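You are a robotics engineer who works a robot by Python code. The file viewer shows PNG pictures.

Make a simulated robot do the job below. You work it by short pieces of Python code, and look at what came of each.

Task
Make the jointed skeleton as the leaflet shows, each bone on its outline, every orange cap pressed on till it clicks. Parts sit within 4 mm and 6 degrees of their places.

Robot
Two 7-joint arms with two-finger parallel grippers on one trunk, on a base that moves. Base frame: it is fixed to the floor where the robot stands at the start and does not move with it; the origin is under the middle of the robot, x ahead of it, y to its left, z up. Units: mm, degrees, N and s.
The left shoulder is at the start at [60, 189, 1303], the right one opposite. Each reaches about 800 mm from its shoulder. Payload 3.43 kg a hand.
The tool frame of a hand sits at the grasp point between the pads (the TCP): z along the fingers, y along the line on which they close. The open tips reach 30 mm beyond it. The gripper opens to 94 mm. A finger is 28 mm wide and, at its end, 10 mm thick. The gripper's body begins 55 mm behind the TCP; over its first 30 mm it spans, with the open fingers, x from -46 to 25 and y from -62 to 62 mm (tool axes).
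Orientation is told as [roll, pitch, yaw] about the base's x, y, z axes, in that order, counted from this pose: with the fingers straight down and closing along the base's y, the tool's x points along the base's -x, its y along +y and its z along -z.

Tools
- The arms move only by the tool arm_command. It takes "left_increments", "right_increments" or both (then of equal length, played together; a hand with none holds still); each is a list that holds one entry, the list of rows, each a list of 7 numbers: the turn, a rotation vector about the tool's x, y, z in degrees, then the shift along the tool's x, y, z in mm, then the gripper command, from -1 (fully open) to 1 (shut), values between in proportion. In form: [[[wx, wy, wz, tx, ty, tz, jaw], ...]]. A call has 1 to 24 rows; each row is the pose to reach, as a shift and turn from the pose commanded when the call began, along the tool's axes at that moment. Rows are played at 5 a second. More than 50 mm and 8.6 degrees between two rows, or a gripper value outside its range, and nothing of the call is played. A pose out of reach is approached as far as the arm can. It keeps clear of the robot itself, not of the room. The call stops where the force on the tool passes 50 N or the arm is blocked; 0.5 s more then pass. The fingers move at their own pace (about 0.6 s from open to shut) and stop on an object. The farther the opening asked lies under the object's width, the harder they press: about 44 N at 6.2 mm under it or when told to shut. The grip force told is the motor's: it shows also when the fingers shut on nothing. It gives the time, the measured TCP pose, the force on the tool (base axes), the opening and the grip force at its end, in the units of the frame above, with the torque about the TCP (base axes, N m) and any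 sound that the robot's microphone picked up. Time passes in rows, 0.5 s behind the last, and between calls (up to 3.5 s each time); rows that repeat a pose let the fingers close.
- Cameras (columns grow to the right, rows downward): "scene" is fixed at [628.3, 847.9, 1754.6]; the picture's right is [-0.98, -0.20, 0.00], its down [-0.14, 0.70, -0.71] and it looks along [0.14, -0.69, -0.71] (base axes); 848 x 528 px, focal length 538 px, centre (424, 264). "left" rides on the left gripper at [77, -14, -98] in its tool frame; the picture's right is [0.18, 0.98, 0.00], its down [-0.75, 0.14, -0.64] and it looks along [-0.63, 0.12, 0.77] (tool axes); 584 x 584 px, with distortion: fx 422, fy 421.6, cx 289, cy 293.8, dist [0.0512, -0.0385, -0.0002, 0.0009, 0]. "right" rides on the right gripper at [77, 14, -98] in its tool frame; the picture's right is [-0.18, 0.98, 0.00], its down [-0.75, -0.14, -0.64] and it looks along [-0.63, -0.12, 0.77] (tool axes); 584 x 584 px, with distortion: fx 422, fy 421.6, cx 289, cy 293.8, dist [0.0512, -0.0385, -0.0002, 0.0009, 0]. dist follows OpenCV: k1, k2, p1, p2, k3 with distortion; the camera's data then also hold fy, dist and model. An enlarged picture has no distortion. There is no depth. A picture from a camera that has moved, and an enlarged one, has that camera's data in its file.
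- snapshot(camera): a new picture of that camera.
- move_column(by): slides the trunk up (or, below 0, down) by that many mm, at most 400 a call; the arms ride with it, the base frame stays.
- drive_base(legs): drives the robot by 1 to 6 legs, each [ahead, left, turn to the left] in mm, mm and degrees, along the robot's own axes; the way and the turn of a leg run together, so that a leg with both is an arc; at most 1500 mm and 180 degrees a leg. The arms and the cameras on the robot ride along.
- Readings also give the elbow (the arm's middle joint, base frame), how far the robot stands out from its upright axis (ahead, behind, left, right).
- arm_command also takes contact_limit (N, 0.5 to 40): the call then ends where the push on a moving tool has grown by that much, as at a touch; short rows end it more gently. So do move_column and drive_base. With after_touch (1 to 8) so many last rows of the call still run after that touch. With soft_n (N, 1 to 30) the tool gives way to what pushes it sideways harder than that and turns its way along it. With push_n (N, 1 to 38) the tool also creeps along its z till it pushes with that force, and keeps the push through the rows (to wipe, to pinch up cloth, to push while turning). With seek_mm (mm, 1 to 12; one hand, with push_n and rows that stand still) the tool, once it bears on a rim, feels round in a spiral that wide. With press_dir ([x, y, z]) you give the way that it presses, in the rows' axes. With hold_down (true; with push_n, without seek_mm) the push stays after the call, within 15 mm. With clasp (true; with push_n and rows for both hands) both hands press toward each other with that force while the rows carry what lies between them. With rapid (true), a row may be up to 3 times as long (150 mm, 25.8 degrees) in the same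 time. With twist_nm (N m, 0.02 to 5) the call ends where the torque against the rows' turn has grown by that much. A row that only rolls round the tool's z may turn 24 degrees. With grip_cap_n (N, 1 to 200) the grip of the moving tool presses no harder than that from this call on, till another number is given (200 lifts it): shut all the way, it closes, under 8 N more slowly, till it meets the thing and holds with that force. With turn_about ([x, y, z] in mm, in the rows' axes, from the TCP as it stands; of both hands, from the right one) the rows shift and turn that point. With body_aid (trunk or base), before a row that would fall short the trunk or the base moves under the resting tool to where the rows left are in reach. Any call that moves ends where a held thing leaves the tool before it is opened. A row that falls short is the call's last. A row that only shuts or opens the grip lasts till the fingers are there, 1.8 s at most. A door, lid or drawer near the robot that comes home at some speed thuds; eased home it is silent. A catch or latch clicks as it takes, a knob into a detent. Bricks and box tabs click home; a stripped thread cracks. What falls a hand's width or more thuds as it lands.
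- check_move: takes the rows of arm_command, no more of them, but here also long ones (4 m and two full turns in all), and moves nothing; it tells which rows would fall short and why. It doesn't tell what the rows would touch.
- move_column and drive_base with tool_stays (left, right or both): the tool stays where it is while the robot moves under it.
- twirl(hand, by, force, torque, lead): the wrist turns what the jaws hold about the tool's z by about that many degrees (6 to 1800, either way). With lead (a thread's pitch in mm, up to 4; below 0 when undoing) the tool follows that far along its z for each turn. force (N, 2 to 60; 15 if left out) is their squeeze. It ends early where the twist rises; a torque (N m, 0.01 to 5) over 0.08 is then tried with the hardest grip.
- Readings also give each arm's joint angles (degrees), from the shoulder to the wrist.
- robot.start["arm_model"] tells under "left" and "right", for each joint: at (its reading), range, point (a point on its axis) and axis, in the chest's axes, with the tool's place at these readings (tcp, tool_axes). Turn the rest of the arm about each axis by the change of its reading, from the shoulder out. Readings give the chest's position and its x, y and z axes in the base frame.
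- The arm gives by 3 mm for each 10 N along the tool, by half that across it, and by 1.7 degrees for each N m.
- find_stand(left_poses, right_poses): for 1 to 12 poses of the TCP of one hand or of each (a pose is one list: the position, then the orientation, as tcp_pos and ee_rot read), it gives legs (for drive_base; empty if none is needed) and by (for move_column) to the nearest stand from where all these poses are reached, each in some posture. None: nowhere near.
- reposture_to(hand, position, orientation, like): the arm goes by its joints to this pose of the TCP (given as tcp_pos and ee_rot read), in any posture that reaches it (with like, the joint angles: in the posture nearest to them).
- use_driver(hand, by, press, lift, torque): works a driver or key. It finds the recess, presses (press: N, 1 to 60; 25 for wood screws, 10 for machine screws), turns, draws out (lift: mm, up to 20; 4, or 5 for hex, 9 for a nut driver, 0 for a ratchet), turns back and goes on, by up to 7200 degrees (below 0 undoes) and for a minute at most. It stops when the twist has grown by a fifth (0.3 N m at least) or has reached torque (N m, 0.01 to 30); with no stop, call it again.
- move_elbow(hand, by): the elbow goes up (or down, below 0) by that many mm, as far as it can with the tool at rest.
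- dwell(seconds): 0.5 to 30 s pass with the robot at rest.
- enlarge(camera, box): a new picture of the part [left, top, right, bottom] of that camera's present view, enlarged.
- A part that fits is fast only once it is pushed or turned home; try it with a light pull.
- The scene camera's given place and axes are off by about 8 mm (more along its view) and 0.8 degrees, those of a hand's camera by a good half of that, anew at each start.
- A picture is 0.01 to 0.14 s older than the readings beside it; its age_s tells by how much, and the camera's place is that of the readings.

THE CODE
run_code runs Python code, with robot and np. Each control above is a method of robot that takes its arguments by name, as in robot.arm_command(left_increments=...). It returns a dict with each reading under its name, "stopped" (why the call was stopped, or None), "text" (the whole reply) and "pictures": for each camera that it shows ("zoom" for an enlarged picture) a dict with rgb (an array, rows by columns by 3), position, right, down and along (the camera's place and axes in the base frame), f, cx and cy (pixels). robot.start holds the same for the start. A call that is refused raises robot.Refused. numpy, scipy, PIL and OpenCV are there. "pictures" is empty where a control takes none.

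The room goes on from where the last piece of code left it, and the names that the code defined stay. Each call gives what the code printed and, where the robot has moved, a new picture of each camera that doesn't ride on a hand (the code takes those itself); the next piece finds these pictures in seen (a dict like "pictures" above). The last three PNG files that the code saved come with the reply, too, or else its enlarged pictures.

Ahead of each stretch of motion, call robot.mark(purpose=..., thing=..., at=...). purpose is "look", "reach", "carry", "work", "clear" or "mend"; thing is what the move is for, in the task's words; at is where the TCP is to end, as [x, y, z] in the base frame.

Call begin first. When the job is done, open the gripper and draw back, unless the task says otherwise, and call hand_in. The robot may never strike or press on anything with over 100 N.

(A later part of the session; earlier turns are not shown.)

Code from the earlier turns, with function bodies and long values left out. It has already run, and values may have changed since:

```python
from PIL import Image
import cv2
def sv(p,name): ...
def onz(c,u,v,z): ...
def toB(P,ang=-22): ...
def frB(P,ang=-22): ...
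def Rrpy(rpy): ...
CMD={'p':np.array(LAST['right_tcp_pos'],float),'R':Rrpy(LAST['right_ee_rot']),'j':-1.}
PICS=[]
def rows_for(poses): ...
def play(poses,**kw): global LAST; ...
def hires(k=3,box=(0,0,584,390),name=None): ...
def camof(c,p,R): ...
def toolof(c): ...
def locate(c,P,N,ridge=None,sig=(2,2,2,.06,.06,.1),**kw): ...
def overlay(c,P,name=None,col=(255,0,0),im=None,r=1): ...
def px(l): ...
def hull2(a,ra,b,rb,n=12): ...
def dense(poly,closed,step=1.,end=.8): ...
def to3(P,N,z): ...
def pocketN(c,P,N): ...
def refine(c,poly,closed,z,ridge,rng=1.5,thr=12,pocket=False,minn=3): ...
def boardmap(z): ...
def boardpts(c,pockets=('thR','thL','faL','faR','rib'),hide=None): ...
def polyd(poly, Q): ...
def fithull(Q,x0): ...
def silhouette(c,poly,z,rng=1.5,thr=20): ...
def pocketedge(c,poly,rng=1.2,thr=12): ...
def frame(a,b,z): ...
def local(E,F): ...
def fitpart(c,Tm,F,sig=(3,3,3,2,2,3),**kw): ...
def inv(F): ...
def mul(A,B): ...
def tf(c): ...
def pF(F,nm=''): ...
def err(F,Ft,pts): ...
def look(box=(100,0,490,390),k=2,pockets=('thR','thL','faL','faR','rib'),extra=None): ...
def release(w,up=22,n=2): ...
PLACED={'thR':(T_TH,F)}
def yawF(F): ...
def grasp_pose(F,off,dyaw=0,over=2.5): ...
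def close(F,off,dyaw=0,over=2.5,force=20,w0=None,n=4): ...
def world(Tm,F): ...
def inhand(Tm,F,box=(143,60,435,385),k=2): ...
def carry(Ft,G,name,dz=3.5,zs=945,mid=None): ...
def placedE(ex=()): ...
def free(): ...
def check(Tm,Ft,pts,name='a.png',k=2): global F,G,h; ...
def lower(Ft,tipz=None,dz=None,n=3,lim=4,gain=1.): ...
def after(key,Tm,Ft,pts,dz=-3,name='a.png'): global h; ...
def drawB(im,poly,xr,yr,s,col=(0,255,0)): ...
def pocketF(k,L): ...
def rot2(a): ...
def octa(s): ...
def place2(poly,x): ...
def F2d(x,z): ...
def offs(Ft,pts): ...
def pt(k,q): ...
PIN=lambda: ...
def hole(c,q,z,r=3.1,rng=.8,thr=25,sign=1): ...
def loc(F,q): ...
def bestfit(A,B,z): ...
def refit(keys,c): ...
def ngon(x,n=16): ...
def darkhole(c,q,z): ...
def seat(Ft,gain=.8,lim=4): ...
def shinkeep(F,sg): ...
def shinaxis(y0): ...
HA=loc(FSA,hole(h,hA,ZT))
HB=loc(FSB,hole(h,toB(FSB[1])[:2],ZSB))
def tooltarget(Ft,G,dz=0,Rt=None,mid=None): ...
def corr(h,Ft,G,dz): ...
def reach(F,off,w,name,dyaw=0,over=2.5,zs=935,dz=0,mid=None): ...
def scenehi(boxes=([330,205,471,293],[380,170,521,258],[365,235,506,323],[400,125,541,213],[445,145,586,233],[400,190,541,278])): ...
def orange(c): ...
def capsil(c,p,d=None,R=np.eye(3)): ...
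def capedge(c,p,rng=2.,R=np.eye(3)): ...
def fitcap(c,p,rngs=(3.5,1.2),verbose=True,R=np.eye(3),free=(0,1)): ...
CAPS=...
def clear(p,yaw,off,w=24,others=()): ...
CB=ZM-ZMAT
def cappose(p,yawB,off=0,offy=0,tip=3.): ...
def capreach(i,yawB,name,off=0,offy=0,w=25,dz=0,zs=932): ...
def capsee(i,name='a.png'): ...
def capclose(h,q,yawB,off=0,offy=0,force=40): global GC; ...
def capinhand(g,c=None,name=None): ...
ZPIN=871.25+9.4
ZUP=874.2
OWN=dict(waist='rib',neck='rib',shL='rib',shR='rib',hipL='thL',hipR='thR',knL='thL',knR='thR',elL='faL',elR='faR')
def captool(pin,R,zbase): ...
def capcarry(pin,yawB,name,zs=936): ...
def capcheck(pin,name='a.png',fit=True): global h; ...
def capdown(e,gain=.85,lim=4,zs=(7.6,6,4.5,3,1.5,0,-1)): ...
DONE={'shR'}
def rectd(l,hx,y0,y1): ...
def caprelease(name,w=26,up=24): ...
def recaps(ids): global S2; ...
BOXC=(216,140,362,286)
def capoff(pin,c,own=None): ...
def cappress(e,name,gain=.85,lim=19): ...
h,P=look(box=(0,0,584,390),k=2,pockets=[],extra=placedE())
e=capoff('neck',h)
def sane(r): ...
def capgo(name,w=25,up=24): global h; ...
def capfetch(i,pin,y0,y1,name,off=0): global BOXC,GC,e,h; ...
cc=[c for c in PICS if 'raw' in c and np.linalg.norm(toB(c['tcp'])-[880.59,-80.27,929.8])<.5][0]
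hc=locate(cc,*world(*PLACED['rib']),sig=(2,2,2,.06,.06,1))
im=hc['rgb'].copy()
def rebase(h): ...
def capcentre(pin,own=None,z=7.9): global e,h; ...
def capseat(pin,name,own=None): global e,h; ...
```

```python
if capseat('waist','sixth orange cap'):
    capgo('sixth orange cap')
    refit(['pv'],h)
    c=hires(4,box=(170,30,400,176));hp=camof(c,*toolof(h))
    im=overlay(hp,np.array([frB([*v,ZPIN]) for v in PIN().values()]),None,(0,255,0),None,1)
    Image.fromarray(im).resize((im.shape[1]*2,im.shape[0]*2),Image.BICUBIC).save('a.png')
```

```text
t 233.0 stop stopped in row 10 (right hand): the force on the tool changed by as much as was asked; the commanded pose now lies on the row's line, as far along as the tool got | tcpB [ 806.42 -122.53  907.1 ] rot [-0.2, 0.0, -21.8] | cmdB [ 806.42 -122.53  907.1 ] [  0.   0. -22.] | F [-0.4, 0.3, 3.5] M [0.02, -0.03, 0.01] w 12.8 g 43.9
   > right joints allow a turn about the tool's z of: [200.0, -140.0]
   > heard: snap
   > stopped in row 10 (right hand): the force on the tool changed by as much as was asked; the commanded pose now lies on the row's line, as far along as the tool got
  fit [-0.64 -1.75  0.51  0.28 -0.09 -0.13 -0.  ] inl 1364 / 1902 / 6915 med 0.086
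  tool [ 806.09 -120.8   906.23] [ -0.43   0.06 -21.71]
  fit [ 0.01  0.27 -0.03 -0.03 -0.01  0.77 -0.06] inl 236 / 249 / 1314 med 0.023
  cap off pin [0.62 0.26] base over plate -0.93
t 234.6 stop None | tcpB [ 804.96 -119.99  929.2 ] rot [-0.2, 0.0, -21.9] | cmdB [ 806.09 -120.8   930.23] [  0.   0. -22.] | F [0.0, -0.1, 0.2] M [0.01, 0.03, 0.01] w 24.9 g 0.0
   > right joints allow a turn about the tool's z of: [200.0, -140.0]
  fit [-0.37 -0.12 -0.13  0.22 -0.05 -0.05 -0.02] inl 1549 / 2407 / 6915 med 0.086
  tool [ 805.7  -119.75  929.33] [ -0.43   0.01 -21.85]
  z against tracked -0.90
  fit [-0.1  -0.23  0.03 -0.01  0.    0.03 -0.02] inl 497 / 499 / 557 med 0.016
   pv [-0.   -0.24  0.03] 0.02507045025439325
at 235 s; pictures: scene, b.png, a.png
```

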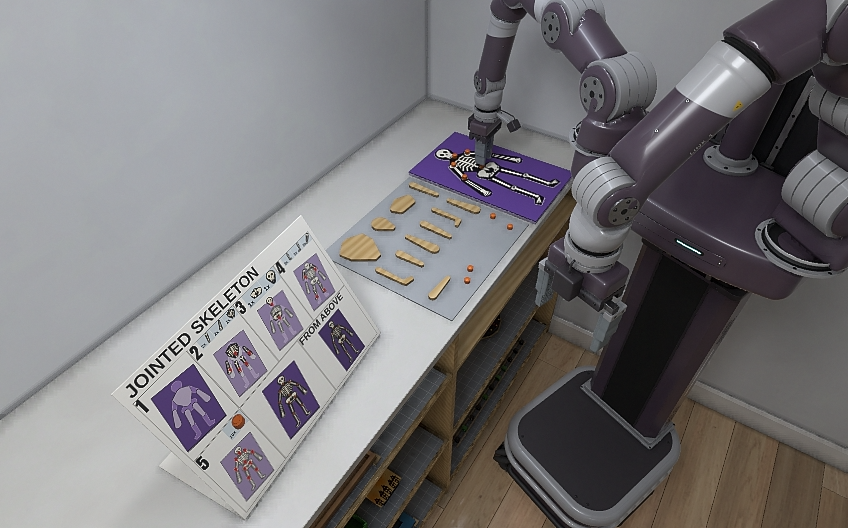

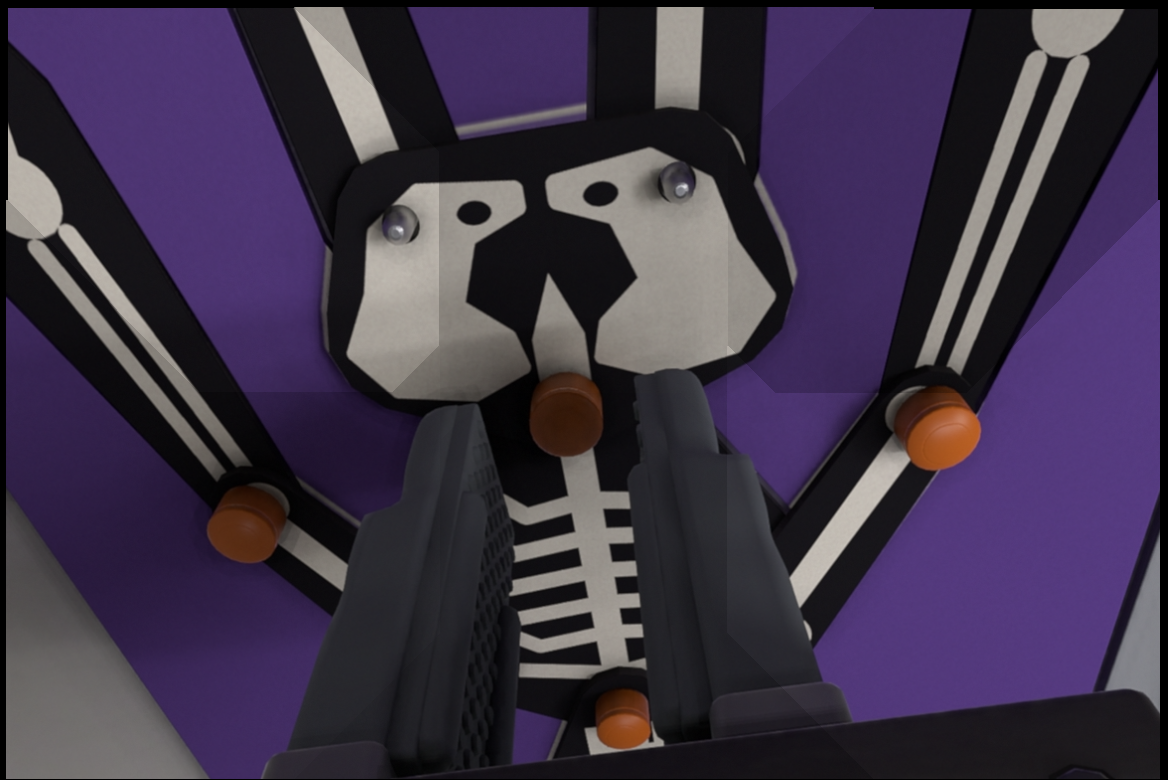

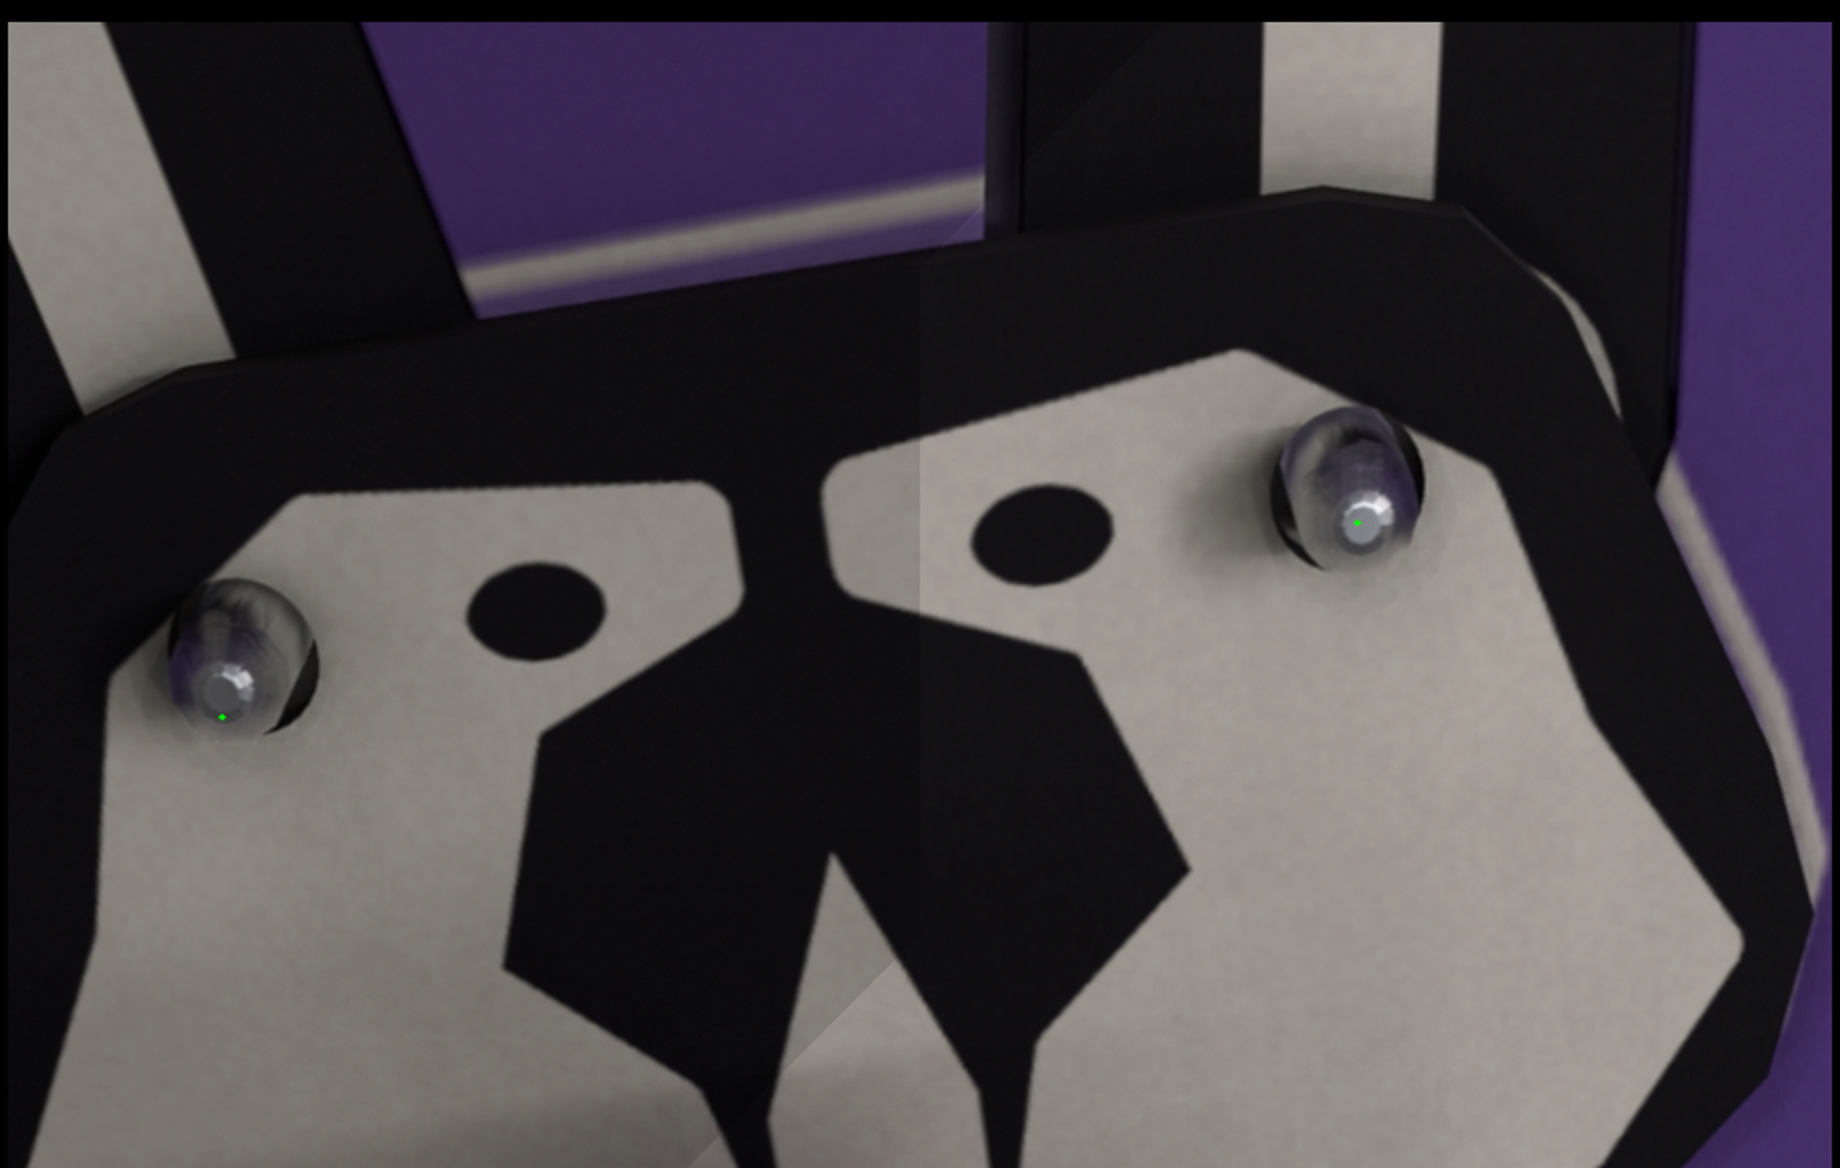

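```python
OVR={}
for k,uv in dict(hipR=(221/2-.25,692/2-.25),hipL=(1361/2-.25,524/2-.25)).items():
    Fp=PLACED['pv'][1];P_=onz(hp,*uv,Fp[1][2]+6.45);OVR[k]=('pv',((P_-Fp[1])@Fp[0])[:2]);OWN[k]='pv';print(k,OVR[k],toB(P_))
PIN0=PIN
def PIN():
    q=PIN0()
    for k,(o,l) in OVR.items(): q[k]=pt(o,l)
    return q
p_,R_=cappose(CAPS[5],0);print(robot.check_move(right_increments=[rows_for([(p_+[0,0,36],R_,-1.),(p_,R_,-1.)])])['text'])
capfetch(3,'hipR',12,0,'seventh orange cap')
```

```text
hipR ('pv', array([-38.35, -23.78])) [ 768.27 -143.18  880.49]
hipL ('pv', array([-38.25,  24.05])) [770.   -95.38 880.49]
every row is in reach
  cap [632.33 275.29 864.04] 164 med 0.081
t 238.3 stop None | tcpB [631.72 274.64 896.4 ] rot [-0.2, 0.1, -10.0] | cmdB [632.35 275.3  896.35] [  0.   0. -10.] | F [0.0, 0.0, -0.4] M [-0.01, 0.01, 0.02] w 24.9 g 0.0
   > right joints allow a turn about the tool's z of: [130.0, -200.0]
  cap [632.44 275.11 864.04] 159 med 0.083
  cap in tool [-0.59  0.71 32.13] tool [632.07 274.42 896.17]
t 240.0 stop None | tcpB [631.33 274.27 896.5 ] rot [-0.2, 0.1, -10.0] | cmdB [632.07 274.42 896.17] [  0.   0. -10.] | F [0.0, 0.3, -0.2] M [0.03, -0.04, -0.01] w 13.0 g 43.3
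   > right joints allow a turn about the tool's z of: [130.0, -200.0]
  cap in hand [-0.61  0.   32.13]
t 243.8 stop None | tcpB [ 768.02 -145.49  916.9 ] rot [-0.2, 0.0, -21.7] | cmdB [ 767.67 -143.19  915.97] [  0.   0. -22.] | F [0.1, -0.2, 0.4] M [-0.01, -0.04, -0.01] w 13.0 g 44.2
   > right joints allow a turn about the tool's z of: [210.0, -130.0]
  cap in hand [-0.74  0.   32.13]
  fit [ 0.6  -0.98  0.73  0.17  0.14  0.   -0.03] inl 1328 / 1943 / 6915 med 0.065
  tool [ 767.27 -144.51  916.09] [ -0.3   -0.18 -21.79]
  fit [-0.14 -0.    0.29 -0.01 -0.    0.01 -0.04] inl 300 / 303 / 557 med 0.014
  cap off pin [-0.05 -1.43] base over plate 8.79
at 244 s; pictures: scene, c.png, a.png
```

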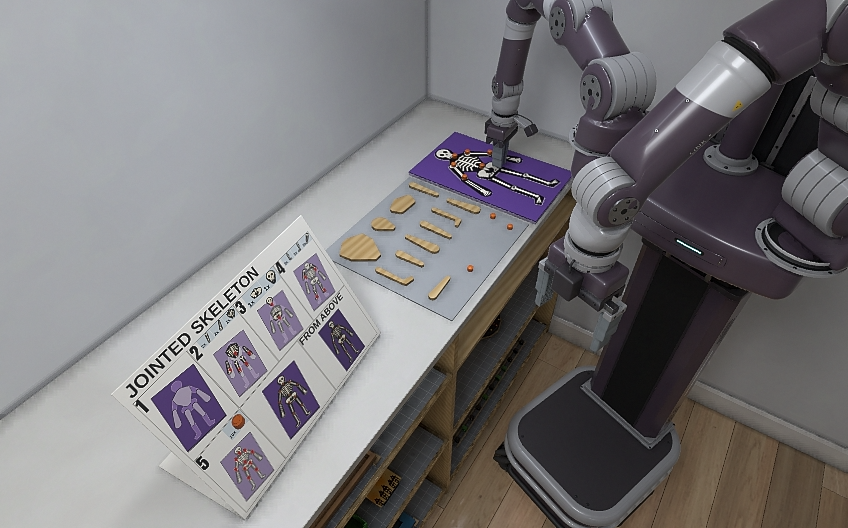

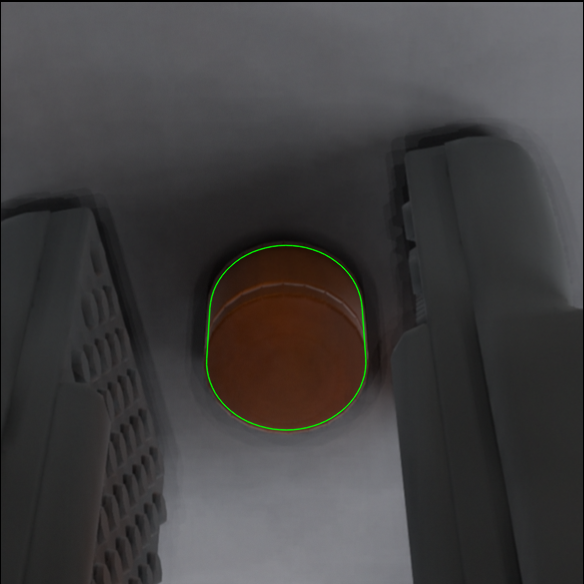

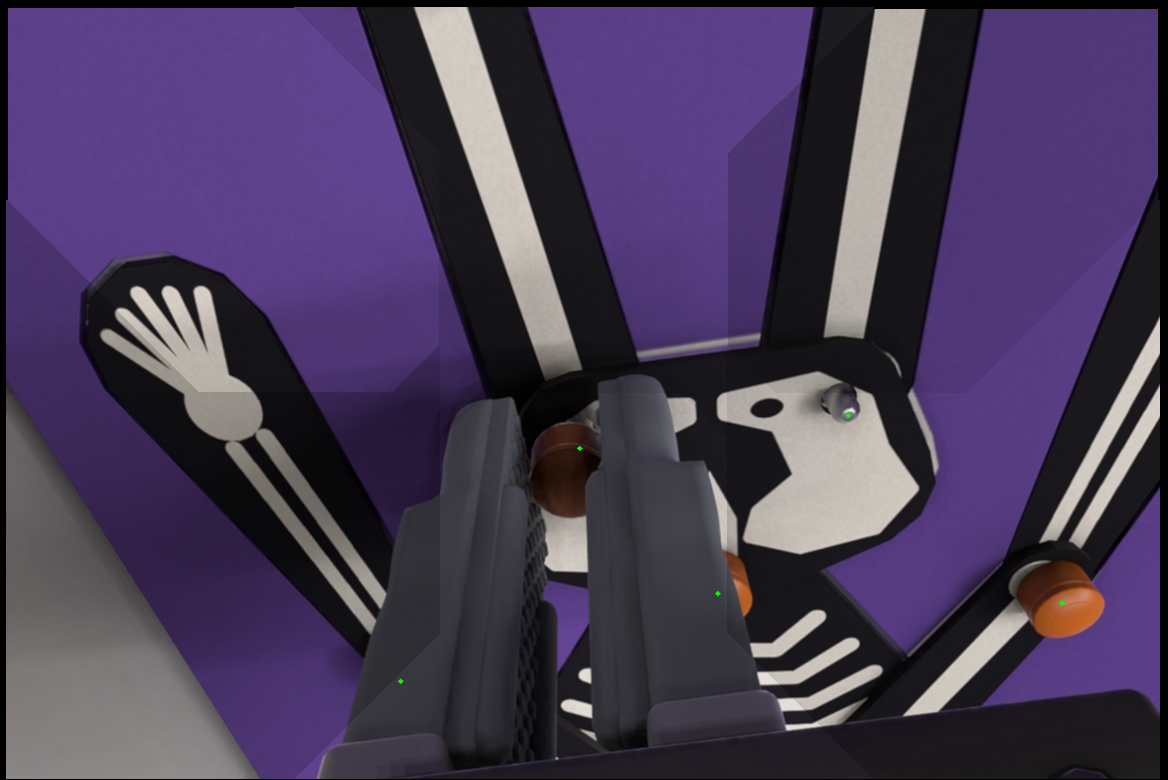

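```python
if capseat('hipR','seventh orange cap'):
    capgo('seventh orange cap')
    refit(['pv'],h);HH=h
    overlay(h,np.array([frB([*v,ZPIN]) for v in PIN().values()]),'b.png',(0,255,0),None,1)
    capfetch(2,'hipL',0,0,'eighth orange cap')
```

```text
t 246.4 stop stopped in row 10 (right hand): the force on the tool changed by as much as was asked; the commanded pose now lies on the row's line, as far along as the tool got | tcpB [ 768.08 -144.82  906.1 ] rot [-0.2, -0.1, -21.7] | cmdB [ 768.08 -144.82  906.1 ] [  0.   0. -22.] | F [1.0, 0.2, 3.2] M [0.02, -0.06, 0.0] w 13.0 g 44.6
   > right joints allow a turn about the tool's z of: [210.0, -140.0]
   > heard: snap
   > stopped in row 10 (right hand): the force on the tool changed by as much as was asked; the commanded pose now lies on the row's line, as far along as the tool got
  fit [ 0.04 -1.06  0.15  0.3   0.04  0.09 -0.03] inl 1129 / 1747 / 6915 med 0.068
  tool [ 768.23 -143.38  906.5 ] [ -0.43  -0.17 -21.86]
  fit [-0.22 -0.03  0.29 -0.02  0.   -0.05 -0.03] inl 282 / 286 / 557 med 0.016
  cap off pin [ 1.   -0.34] base over plate -0.81
t 248.5 stop None | tcpB [ 767.93 -144.45  929.6 ] rot [-0.2, 0.0, -21.7] | cmdB [ 768.23 -143.38  930.5 ] [  0.   0. -22.] | F [0.3, 0.9, 0.5] M [-0.03, -0.01, 0.03] w 25.0 g 0.2
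   > right joints allow a turn about the tool's z of: [210.0, -130.0]
  fit [ 0.61 -1.1   0.63  0.27 -0.08  0.06 -0.03] inl 1528 / 2165 / 6915 med 0.065
  tool [ 767.2  -142.3   929.08] [ -0.47  -0.05 -21.81]
  z against tracked -1.42
  fit [-0.08 -0.08  0.02 -0.01  0.    0.06 -0.05] inl 311 / 321 / 557 med 0.022
   pv [-0.05 -0.08  0.02] 0.06461867809304422
  cap [644.8  238.49 864.04] 164 med 0.079
t 252.1 stop None | tcpB [644.73 237.62 896.7 ] rot [-0.2, 0.0, -21.7] | cmdB [644.8  238.49 896.35] [  0.   0. -22.] | F [-0.8, -0.7, 0.2] M [-0.02, 0.0, 0.01] w 25.0 g 0.0
   > right joints allow a turn about the tool's z of: [130.0, -210.0]
  cap [644.87 238.7  864.04] 169 med 0.105
  cap in tool [ 0.03  1.12 32.16] tool [644.93 237.69 896.2 ]
t 253.3 stop None | tcpB [645.08 237.55 896.7 ] rot [-0.3, 0.1, -21.7] | cmdB [644.93 237.69 896.2 ] [  0.   0. -22.] | F [0.1, 0.0, 0.4] M [-0.02, 0.01, -0.04] w 12.4 g 43.8
   > right joints allow a turn about the tool's z of: [130.0, -210.0]
  cap in hand [ 0.04  0.   32.17]
t 256.9 stop None | tcpB [771.51 -96.73 918.  ] rot [-0.2, 0.0, -21.7] | cmdB [769.97 -95.51 916.  ] [  0.   0. -22.] | F [0.0, 0.1, 0.0] M [0.01, -0.01, -0.01] w 12.4 g 43.8
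   > right joints allow a turn about the tool's z of: [210.0, -140.0]
  cap in hand [-0.02  0.   32.17]
  fit [ 0.71 -1.01  1.18  0.36  0.08 -0.   -0.02] inl 1223 / 1866 / 6915 med 0.054
  tool [770.46 -95.79 916.32] [ -0.47  -0.15 -21.79]
  fit [-0.22  0.05  0.43 -0.01  0.   -0.06 -0.03] inl 179 / 184 / 557 med 0.014
  cap off pin [ 0.82 -0.53] base over plate 8.84
at 257 s; pictures: scene, b.png, c.png, a.png
```

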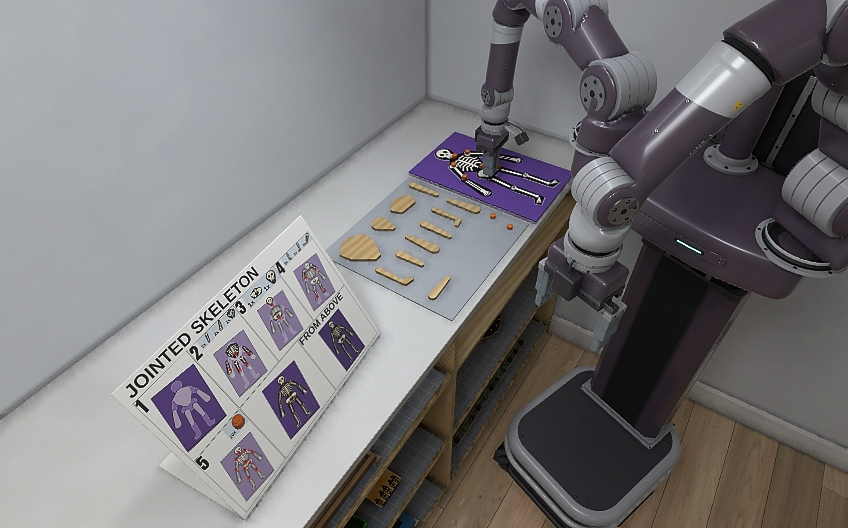

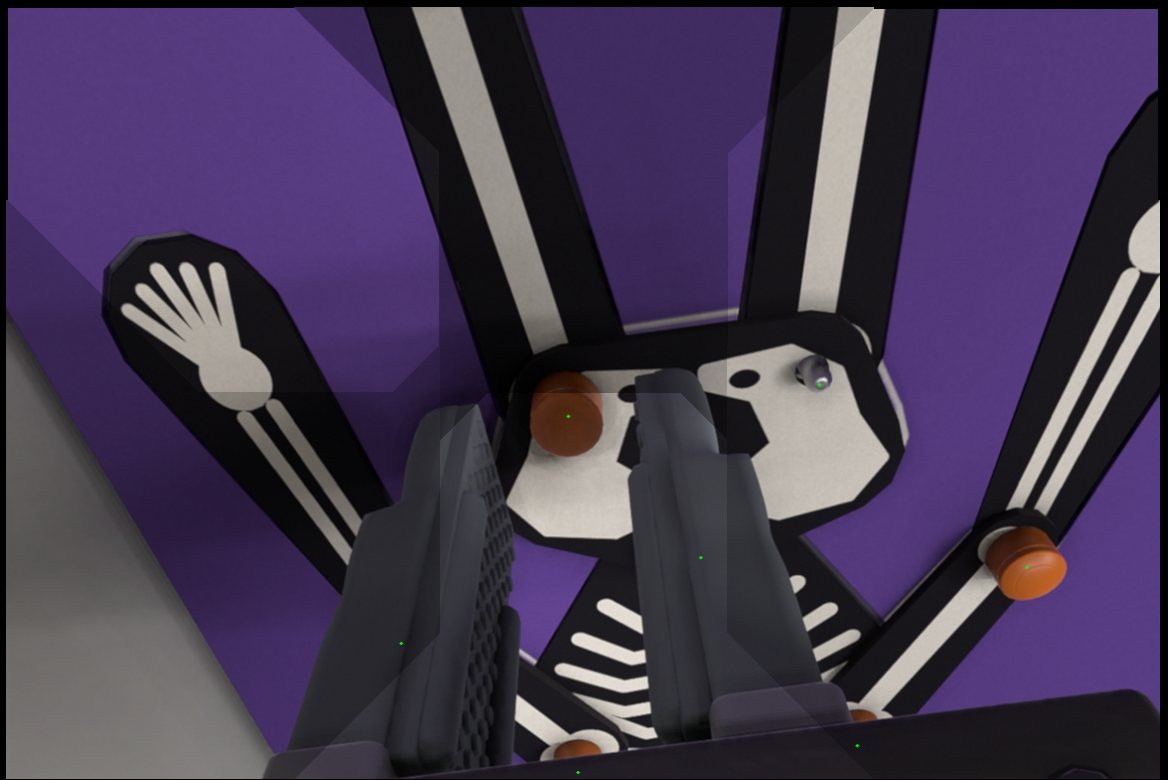

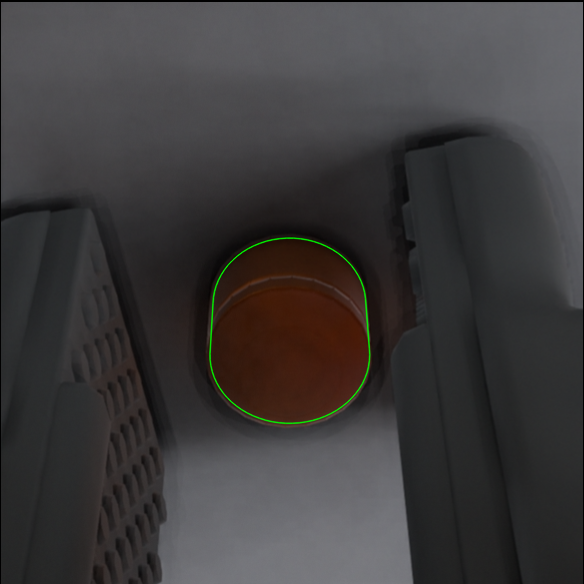

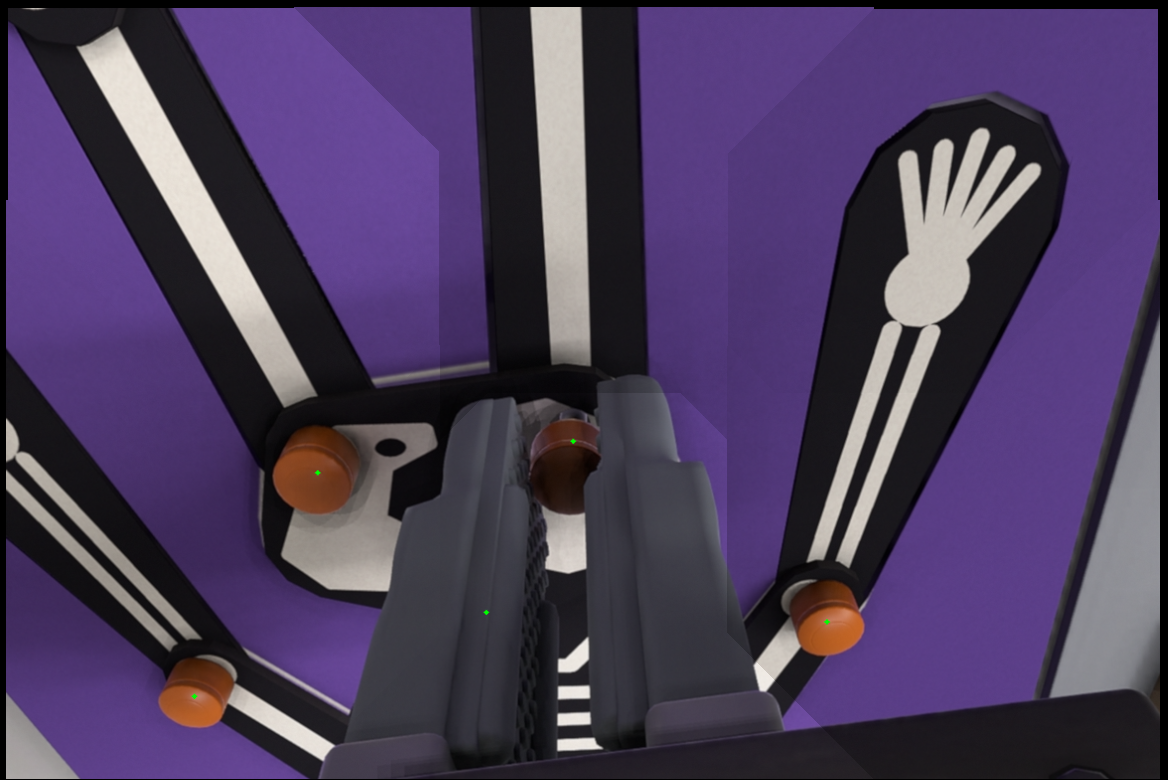

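```python
OVR['knR']=('shR',HA);OVR['knL']=('shL',HB);OWN['knR']='shR';OWN['knL']='shL'
if capseat('hipL','eighth orange cap'):
    capgo('eighth orange cap')
    capfetch(6,'knR',0,0,'ninth orange cap')
    c=hires(4,box=BOXC);hp=camof(c,*toolof(h));F=fitpart(h,*PLACED['shR'],sig=(1.5,1.5,1,.05,.05,1.5),rngs=(1.5,.7,.4))
    t=np.radians(np.arange(0,360,10));ring=np.c_[2.5*np.cos(t)+HA[0],2.5*np.sin(t)+HA[1],0*t]@F[0].T+F[1]
    Image.fromarray(overlay(hp,ring)).resize((1168,1168),Image.BICUBIC).save('c.png')
```

```text
t 259.6 stop stopped in row 10 (right hand): the force on the tool changed by as much as was asked; the commanded pose now lies on the row's line, as far along as the tool got | tcpB [770.12 -96.21 907.8 ] rot [-0.3, 0.1, -21.7] | cmdB [770.12 -96.21 907.8 ] [  0.   0. -22.] | F [-1.5, -0.8, 2.1] M [-0.03, 0.05, 0.01] w 12.4 g 44.3
   > right joints allow a turn about the tool's z of: [210.0, -150.0]
   > heard: snap
   > stopped in row 10 (right hand): the force on the tool changed by as much as was asked; the commanded pose now lies on the row's line, as far along as the tool got
  fit [-0.24 -0.94  1.33  0.14  0.02 -0.06 -0.02] inl 1142 / 1650 / 6915 med 0.053
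  tool [770.42 -95.21 906.14] [ -0.38   0.   -21.67]
  fit [-0.09 -0.01  0.11 -0.    0.    0.   -0.02] inl 169 / 173 / 557 med 0.010
  cap off pin [0.58 0.13] base over plate -1.02
t 261.3 stop None | tcpB [768.77 -93.95 931.  ] rot [-0.3, 0.1, -21.7] | cmdB [770.42 -95.21 930.14] [  0.   0. -22.] | F [0.0, 0.3, 0.7] M [0.02, 0.0, 0.0] w 24.3 g 0.0
   > right joints allow a turn about the tool's z of: [210.0, -140.0]
  fit [ 0.04 -0.31  1.52  0.18  0.06 -0.07 -0.03] inl 1655 / 2296 / 6915 med 0.057
  tool [768.84 -93.64 928.88] [ -0.44   0.   -21.71]
  z against tracked -1.26
  cap [687.    44.03 864.04] 164 med 0.111
t 263.1 stop None | tcpB [686.58  42.49 895.8 ] rot [-0.2, 0.0, -21.7] | cmdB [686.96  44.02 896.35] [  0.   0. -22.] | F [-0.1, -0.8, 0.8] M [0.02, -0.02, 0.0] w 24.3 g 0.1
   > right joints allow a turn about the tool's z of: [180.0, -160.0]
  cap [686.24  43.13 864.04] 145 med 0.070
  cap in tool [ 1.16  0.65 32.19] tool [687.45  42.59 896.23]
t 264.2 stop None | tcpB [686.69  42.21 895.9 ] rot [-0.2, 0.1, -21.7] | cmdB [687.45  42.59 896.23] [  0.   0. -22.] | F [0.4, -0.2, -0.1] M [-0.03, 0.0, -0.01] w 12.6 g 44.5
   > right joints allow a turn about the tool's z of: [180.0, -160.0]
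  cap in hand [ 1.03  0.   32.19]
t 266.5 stop None | tcpB [ 687.57 -152.97  918.3 ] rot [-0.1, 0.0, -21.7] | cmdB [ 689.68 -153.28  916.02] [  0.   0. -22.] | F [0.1, -0.1, -0.5] M [0.0, 0.01, 0.0] w 12.6 g 44.1
   > right joints allow a turn about the tool's z of: [360.0, -290.0]
  cap in hand [ 1.02  0.   32.19]
  fit [-1.36  0.58  0.68 -0.01 -0.08  0.09 -0.01] inl 989 / 1319 / 6915 med 0.075
  tool [ 689.54 -152.67  916.76] [ -0.09   0.05 -21.79]
  fit [ 0.11 -0.08 -0.08  0.    0.   -0.06  0.06] inl 194 / 196 / 376 med 0.004
  cap off pin [-0.29  0.63] base over plate 9.76
  fit [ 0.11 -0.08 -0.08  0.    0.   -0.06  0.06] inl 194 / 196 / 376 med 0.004
at 266 s; pictures: scene, b.png, a.png, c.png
```

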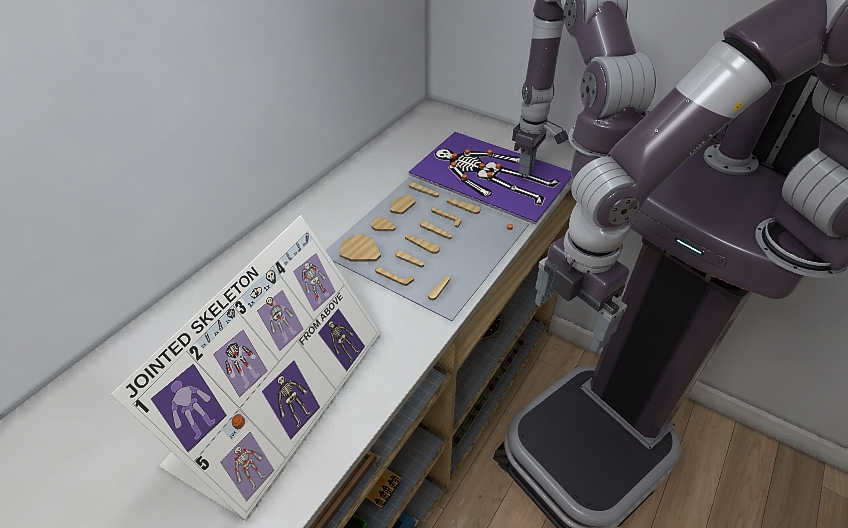

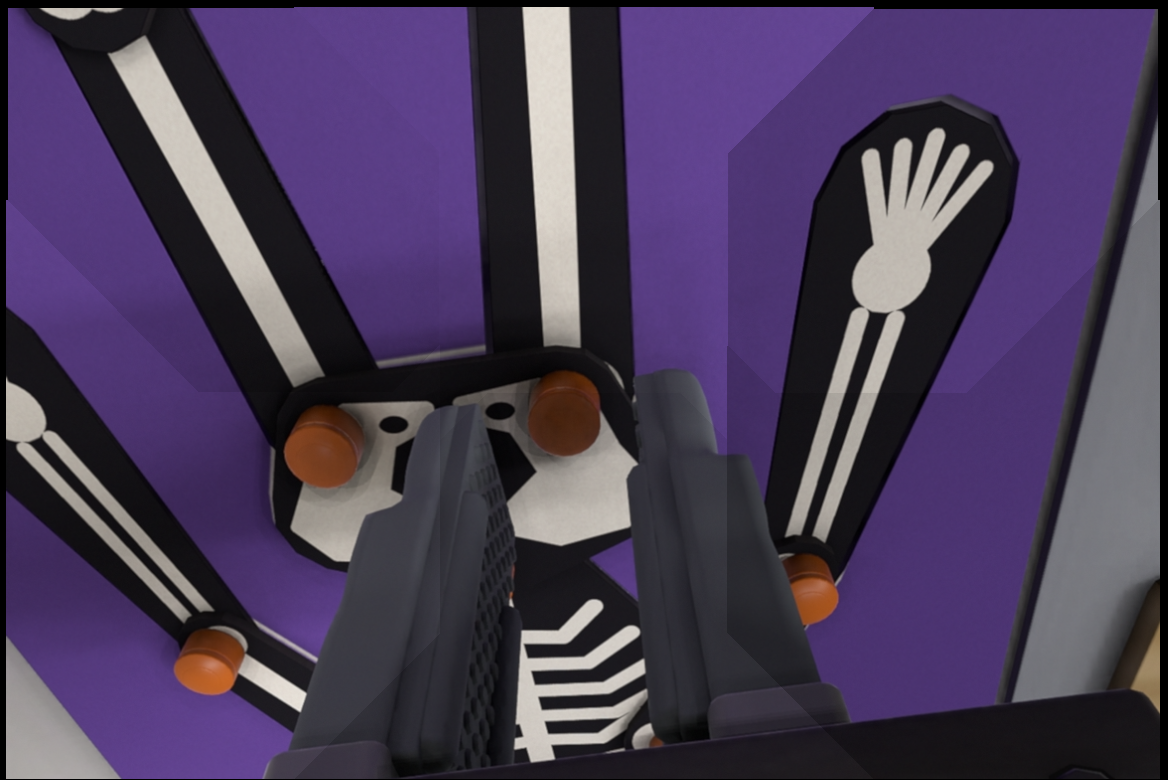

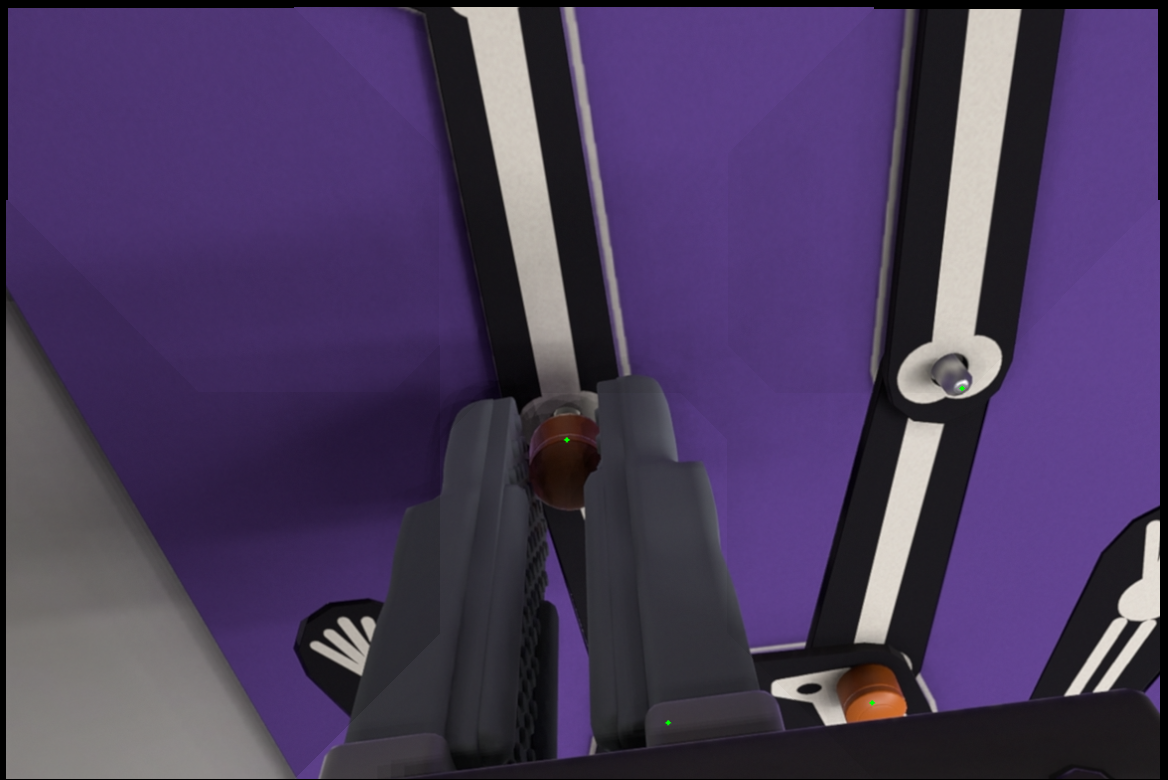

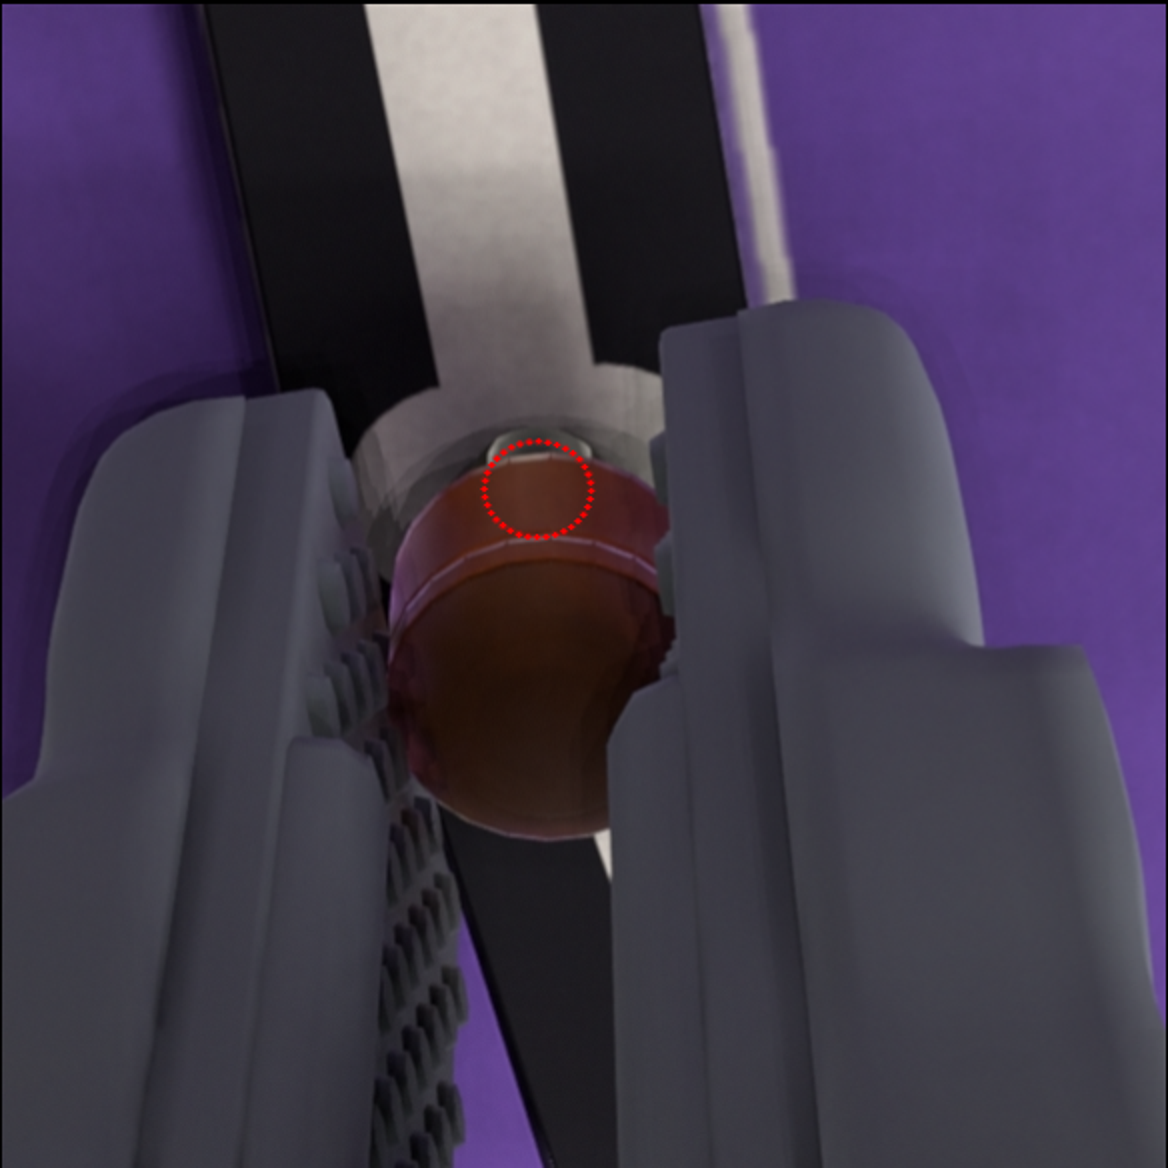

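```python
e[0]+=.3
if capseat('knR','ninth orange cap'):
    capgo('ninth orange cap')
    overlay(h,np.array([frB([*v,ZPIN]) for v in PIN().values()]),'b.png',(0,255,0),None,1)
    capfetch(5,'knL',0,0,'tenth orange cap')
```

```text
t 268.9 stop stopped in row 10 (right hand): the force on the tool changed by as much as was asked; the commanded pose now lies on the row's line, as far along as the tool got | tcpB [ 691.25 -154.07  908.2 ] rot [-0.1, 0.0, -21.9] | cmdB [ 691.25 -154.07  908.2 ] [  0.   0. -22.] | F [-0.5, 1.7, 2.8] M [0.0, 0.03, -0.01] w 12.6 g 44.4
   > right joints allow a turn about the tool's z of: [360.0, -290.0]
   > heard: snap
   > stopped in row 10 (right hand): the force on the tool changed by as much as was asked; the commanded pose now lies on the row's line, as far along as the tool got
  fit [ 0.77 -0.93  0.81 -0.04  0.   -0.06  0.01] inl 831 / 1130 / 6915 med 0.072
  tool [ 690.31 -153.46  906.8 ] [ -0.02   0.15 -21.79]
  fit [ 0.02 -0.03 -0.01  0.    0.   -0.1   0.07] inl 186 / 186 / 376 med 0.004
  cap off pin [ 0.53 -0.1 ] base over plate -0.26
t 270.6 stop None | tcpB [ 690.08 -153.57  931.8 ] rot [-0.1, 0.0, -21.9] | cmdB [ 690.31 -153.46  930.8 ] [  0.   0. -22.] | F [0.5, -0.2, -0.4] M [-0.02, -0.03, 0.03] w 24.6 g 0.1
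   > right joints allow a turn about the tool's z of: [360.0, -290.0]
  fit [ 0.37 -0.83  0.97  0.02 -0.04 -0.1  -0.02] inl 1100 / 1572 / 6915 med 0.072
  tool [ 689.57 -152.78  930.67] [ -0.12   0.12 -21.79]
  z against tracked -0.14
  cap [631.61  58.45 864.04] 164 med 0.092
t 272.8 stop None | tcpB [631.23  57.23 894.8 ] rot [-0.1, 0.0, -21.9] | cmdB [631.62  58.44 896.35] [  0.   0. -22.] | F [-0.8, -0.5, 0.4] M [0.0, -0.03, 0.01] w 24.6 g 0.1
   > right joints allow a turn about the tool's z of: [180.0, -160.0]
  cap [631.84  58.85 864.04] 172 med 0.076
  cap in tool [-0.36  1.07 31.7 ] tool [631.52  57.79 895.74]
t 273.9 stop None | tcpB [631.43  56.99 895.  ] rot [-0.2, 0.1, -21.9] | cmdB [631.52  57.79 895.74] [  0.   0. -22.] | F [0.2, 0.3, -0.8] M [0.0, 0.03, 0.03] w 12.5 g 43.9
   > right joints allow a turn about the tool's z of: [180.0, -160.0]
  cap in hand [-0.35  0.   31.7 ]
t 275.8 stop None | tcpB [690.64 -84.75 915.7 ] rot [-0.1, -0.1, -21.8] | cmdB [690.43 -83.86 915.54] [  0.   0. -22.] | F [-0.7, 0.2, 0.0] M [-0.01, 0.01, 0.0] w 12.5 g 44.2
   > right joints allow a turn about the tool's z of: [210.0, -130.0]
  cap in hand [-0.23  0.   31.7 ]
  fit [-0.04 -0.62  1.36  0.14  0.08 -0.05 -0.01] inl 1065 / 1548 / 6915 med 0.074
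  tool [690.77 -83.52 914.44] [ -0.2   -0.21 -21.73]
  fit [-0.75  0.26 -0.27  0.    0.    0.04  0.06] inl 195 / 197 / 376 med 0.004
  cap off pin [1.13 0.23] base over plate 8.12
at 276 s; pictures: scene, b.png, c.png, a.png
```

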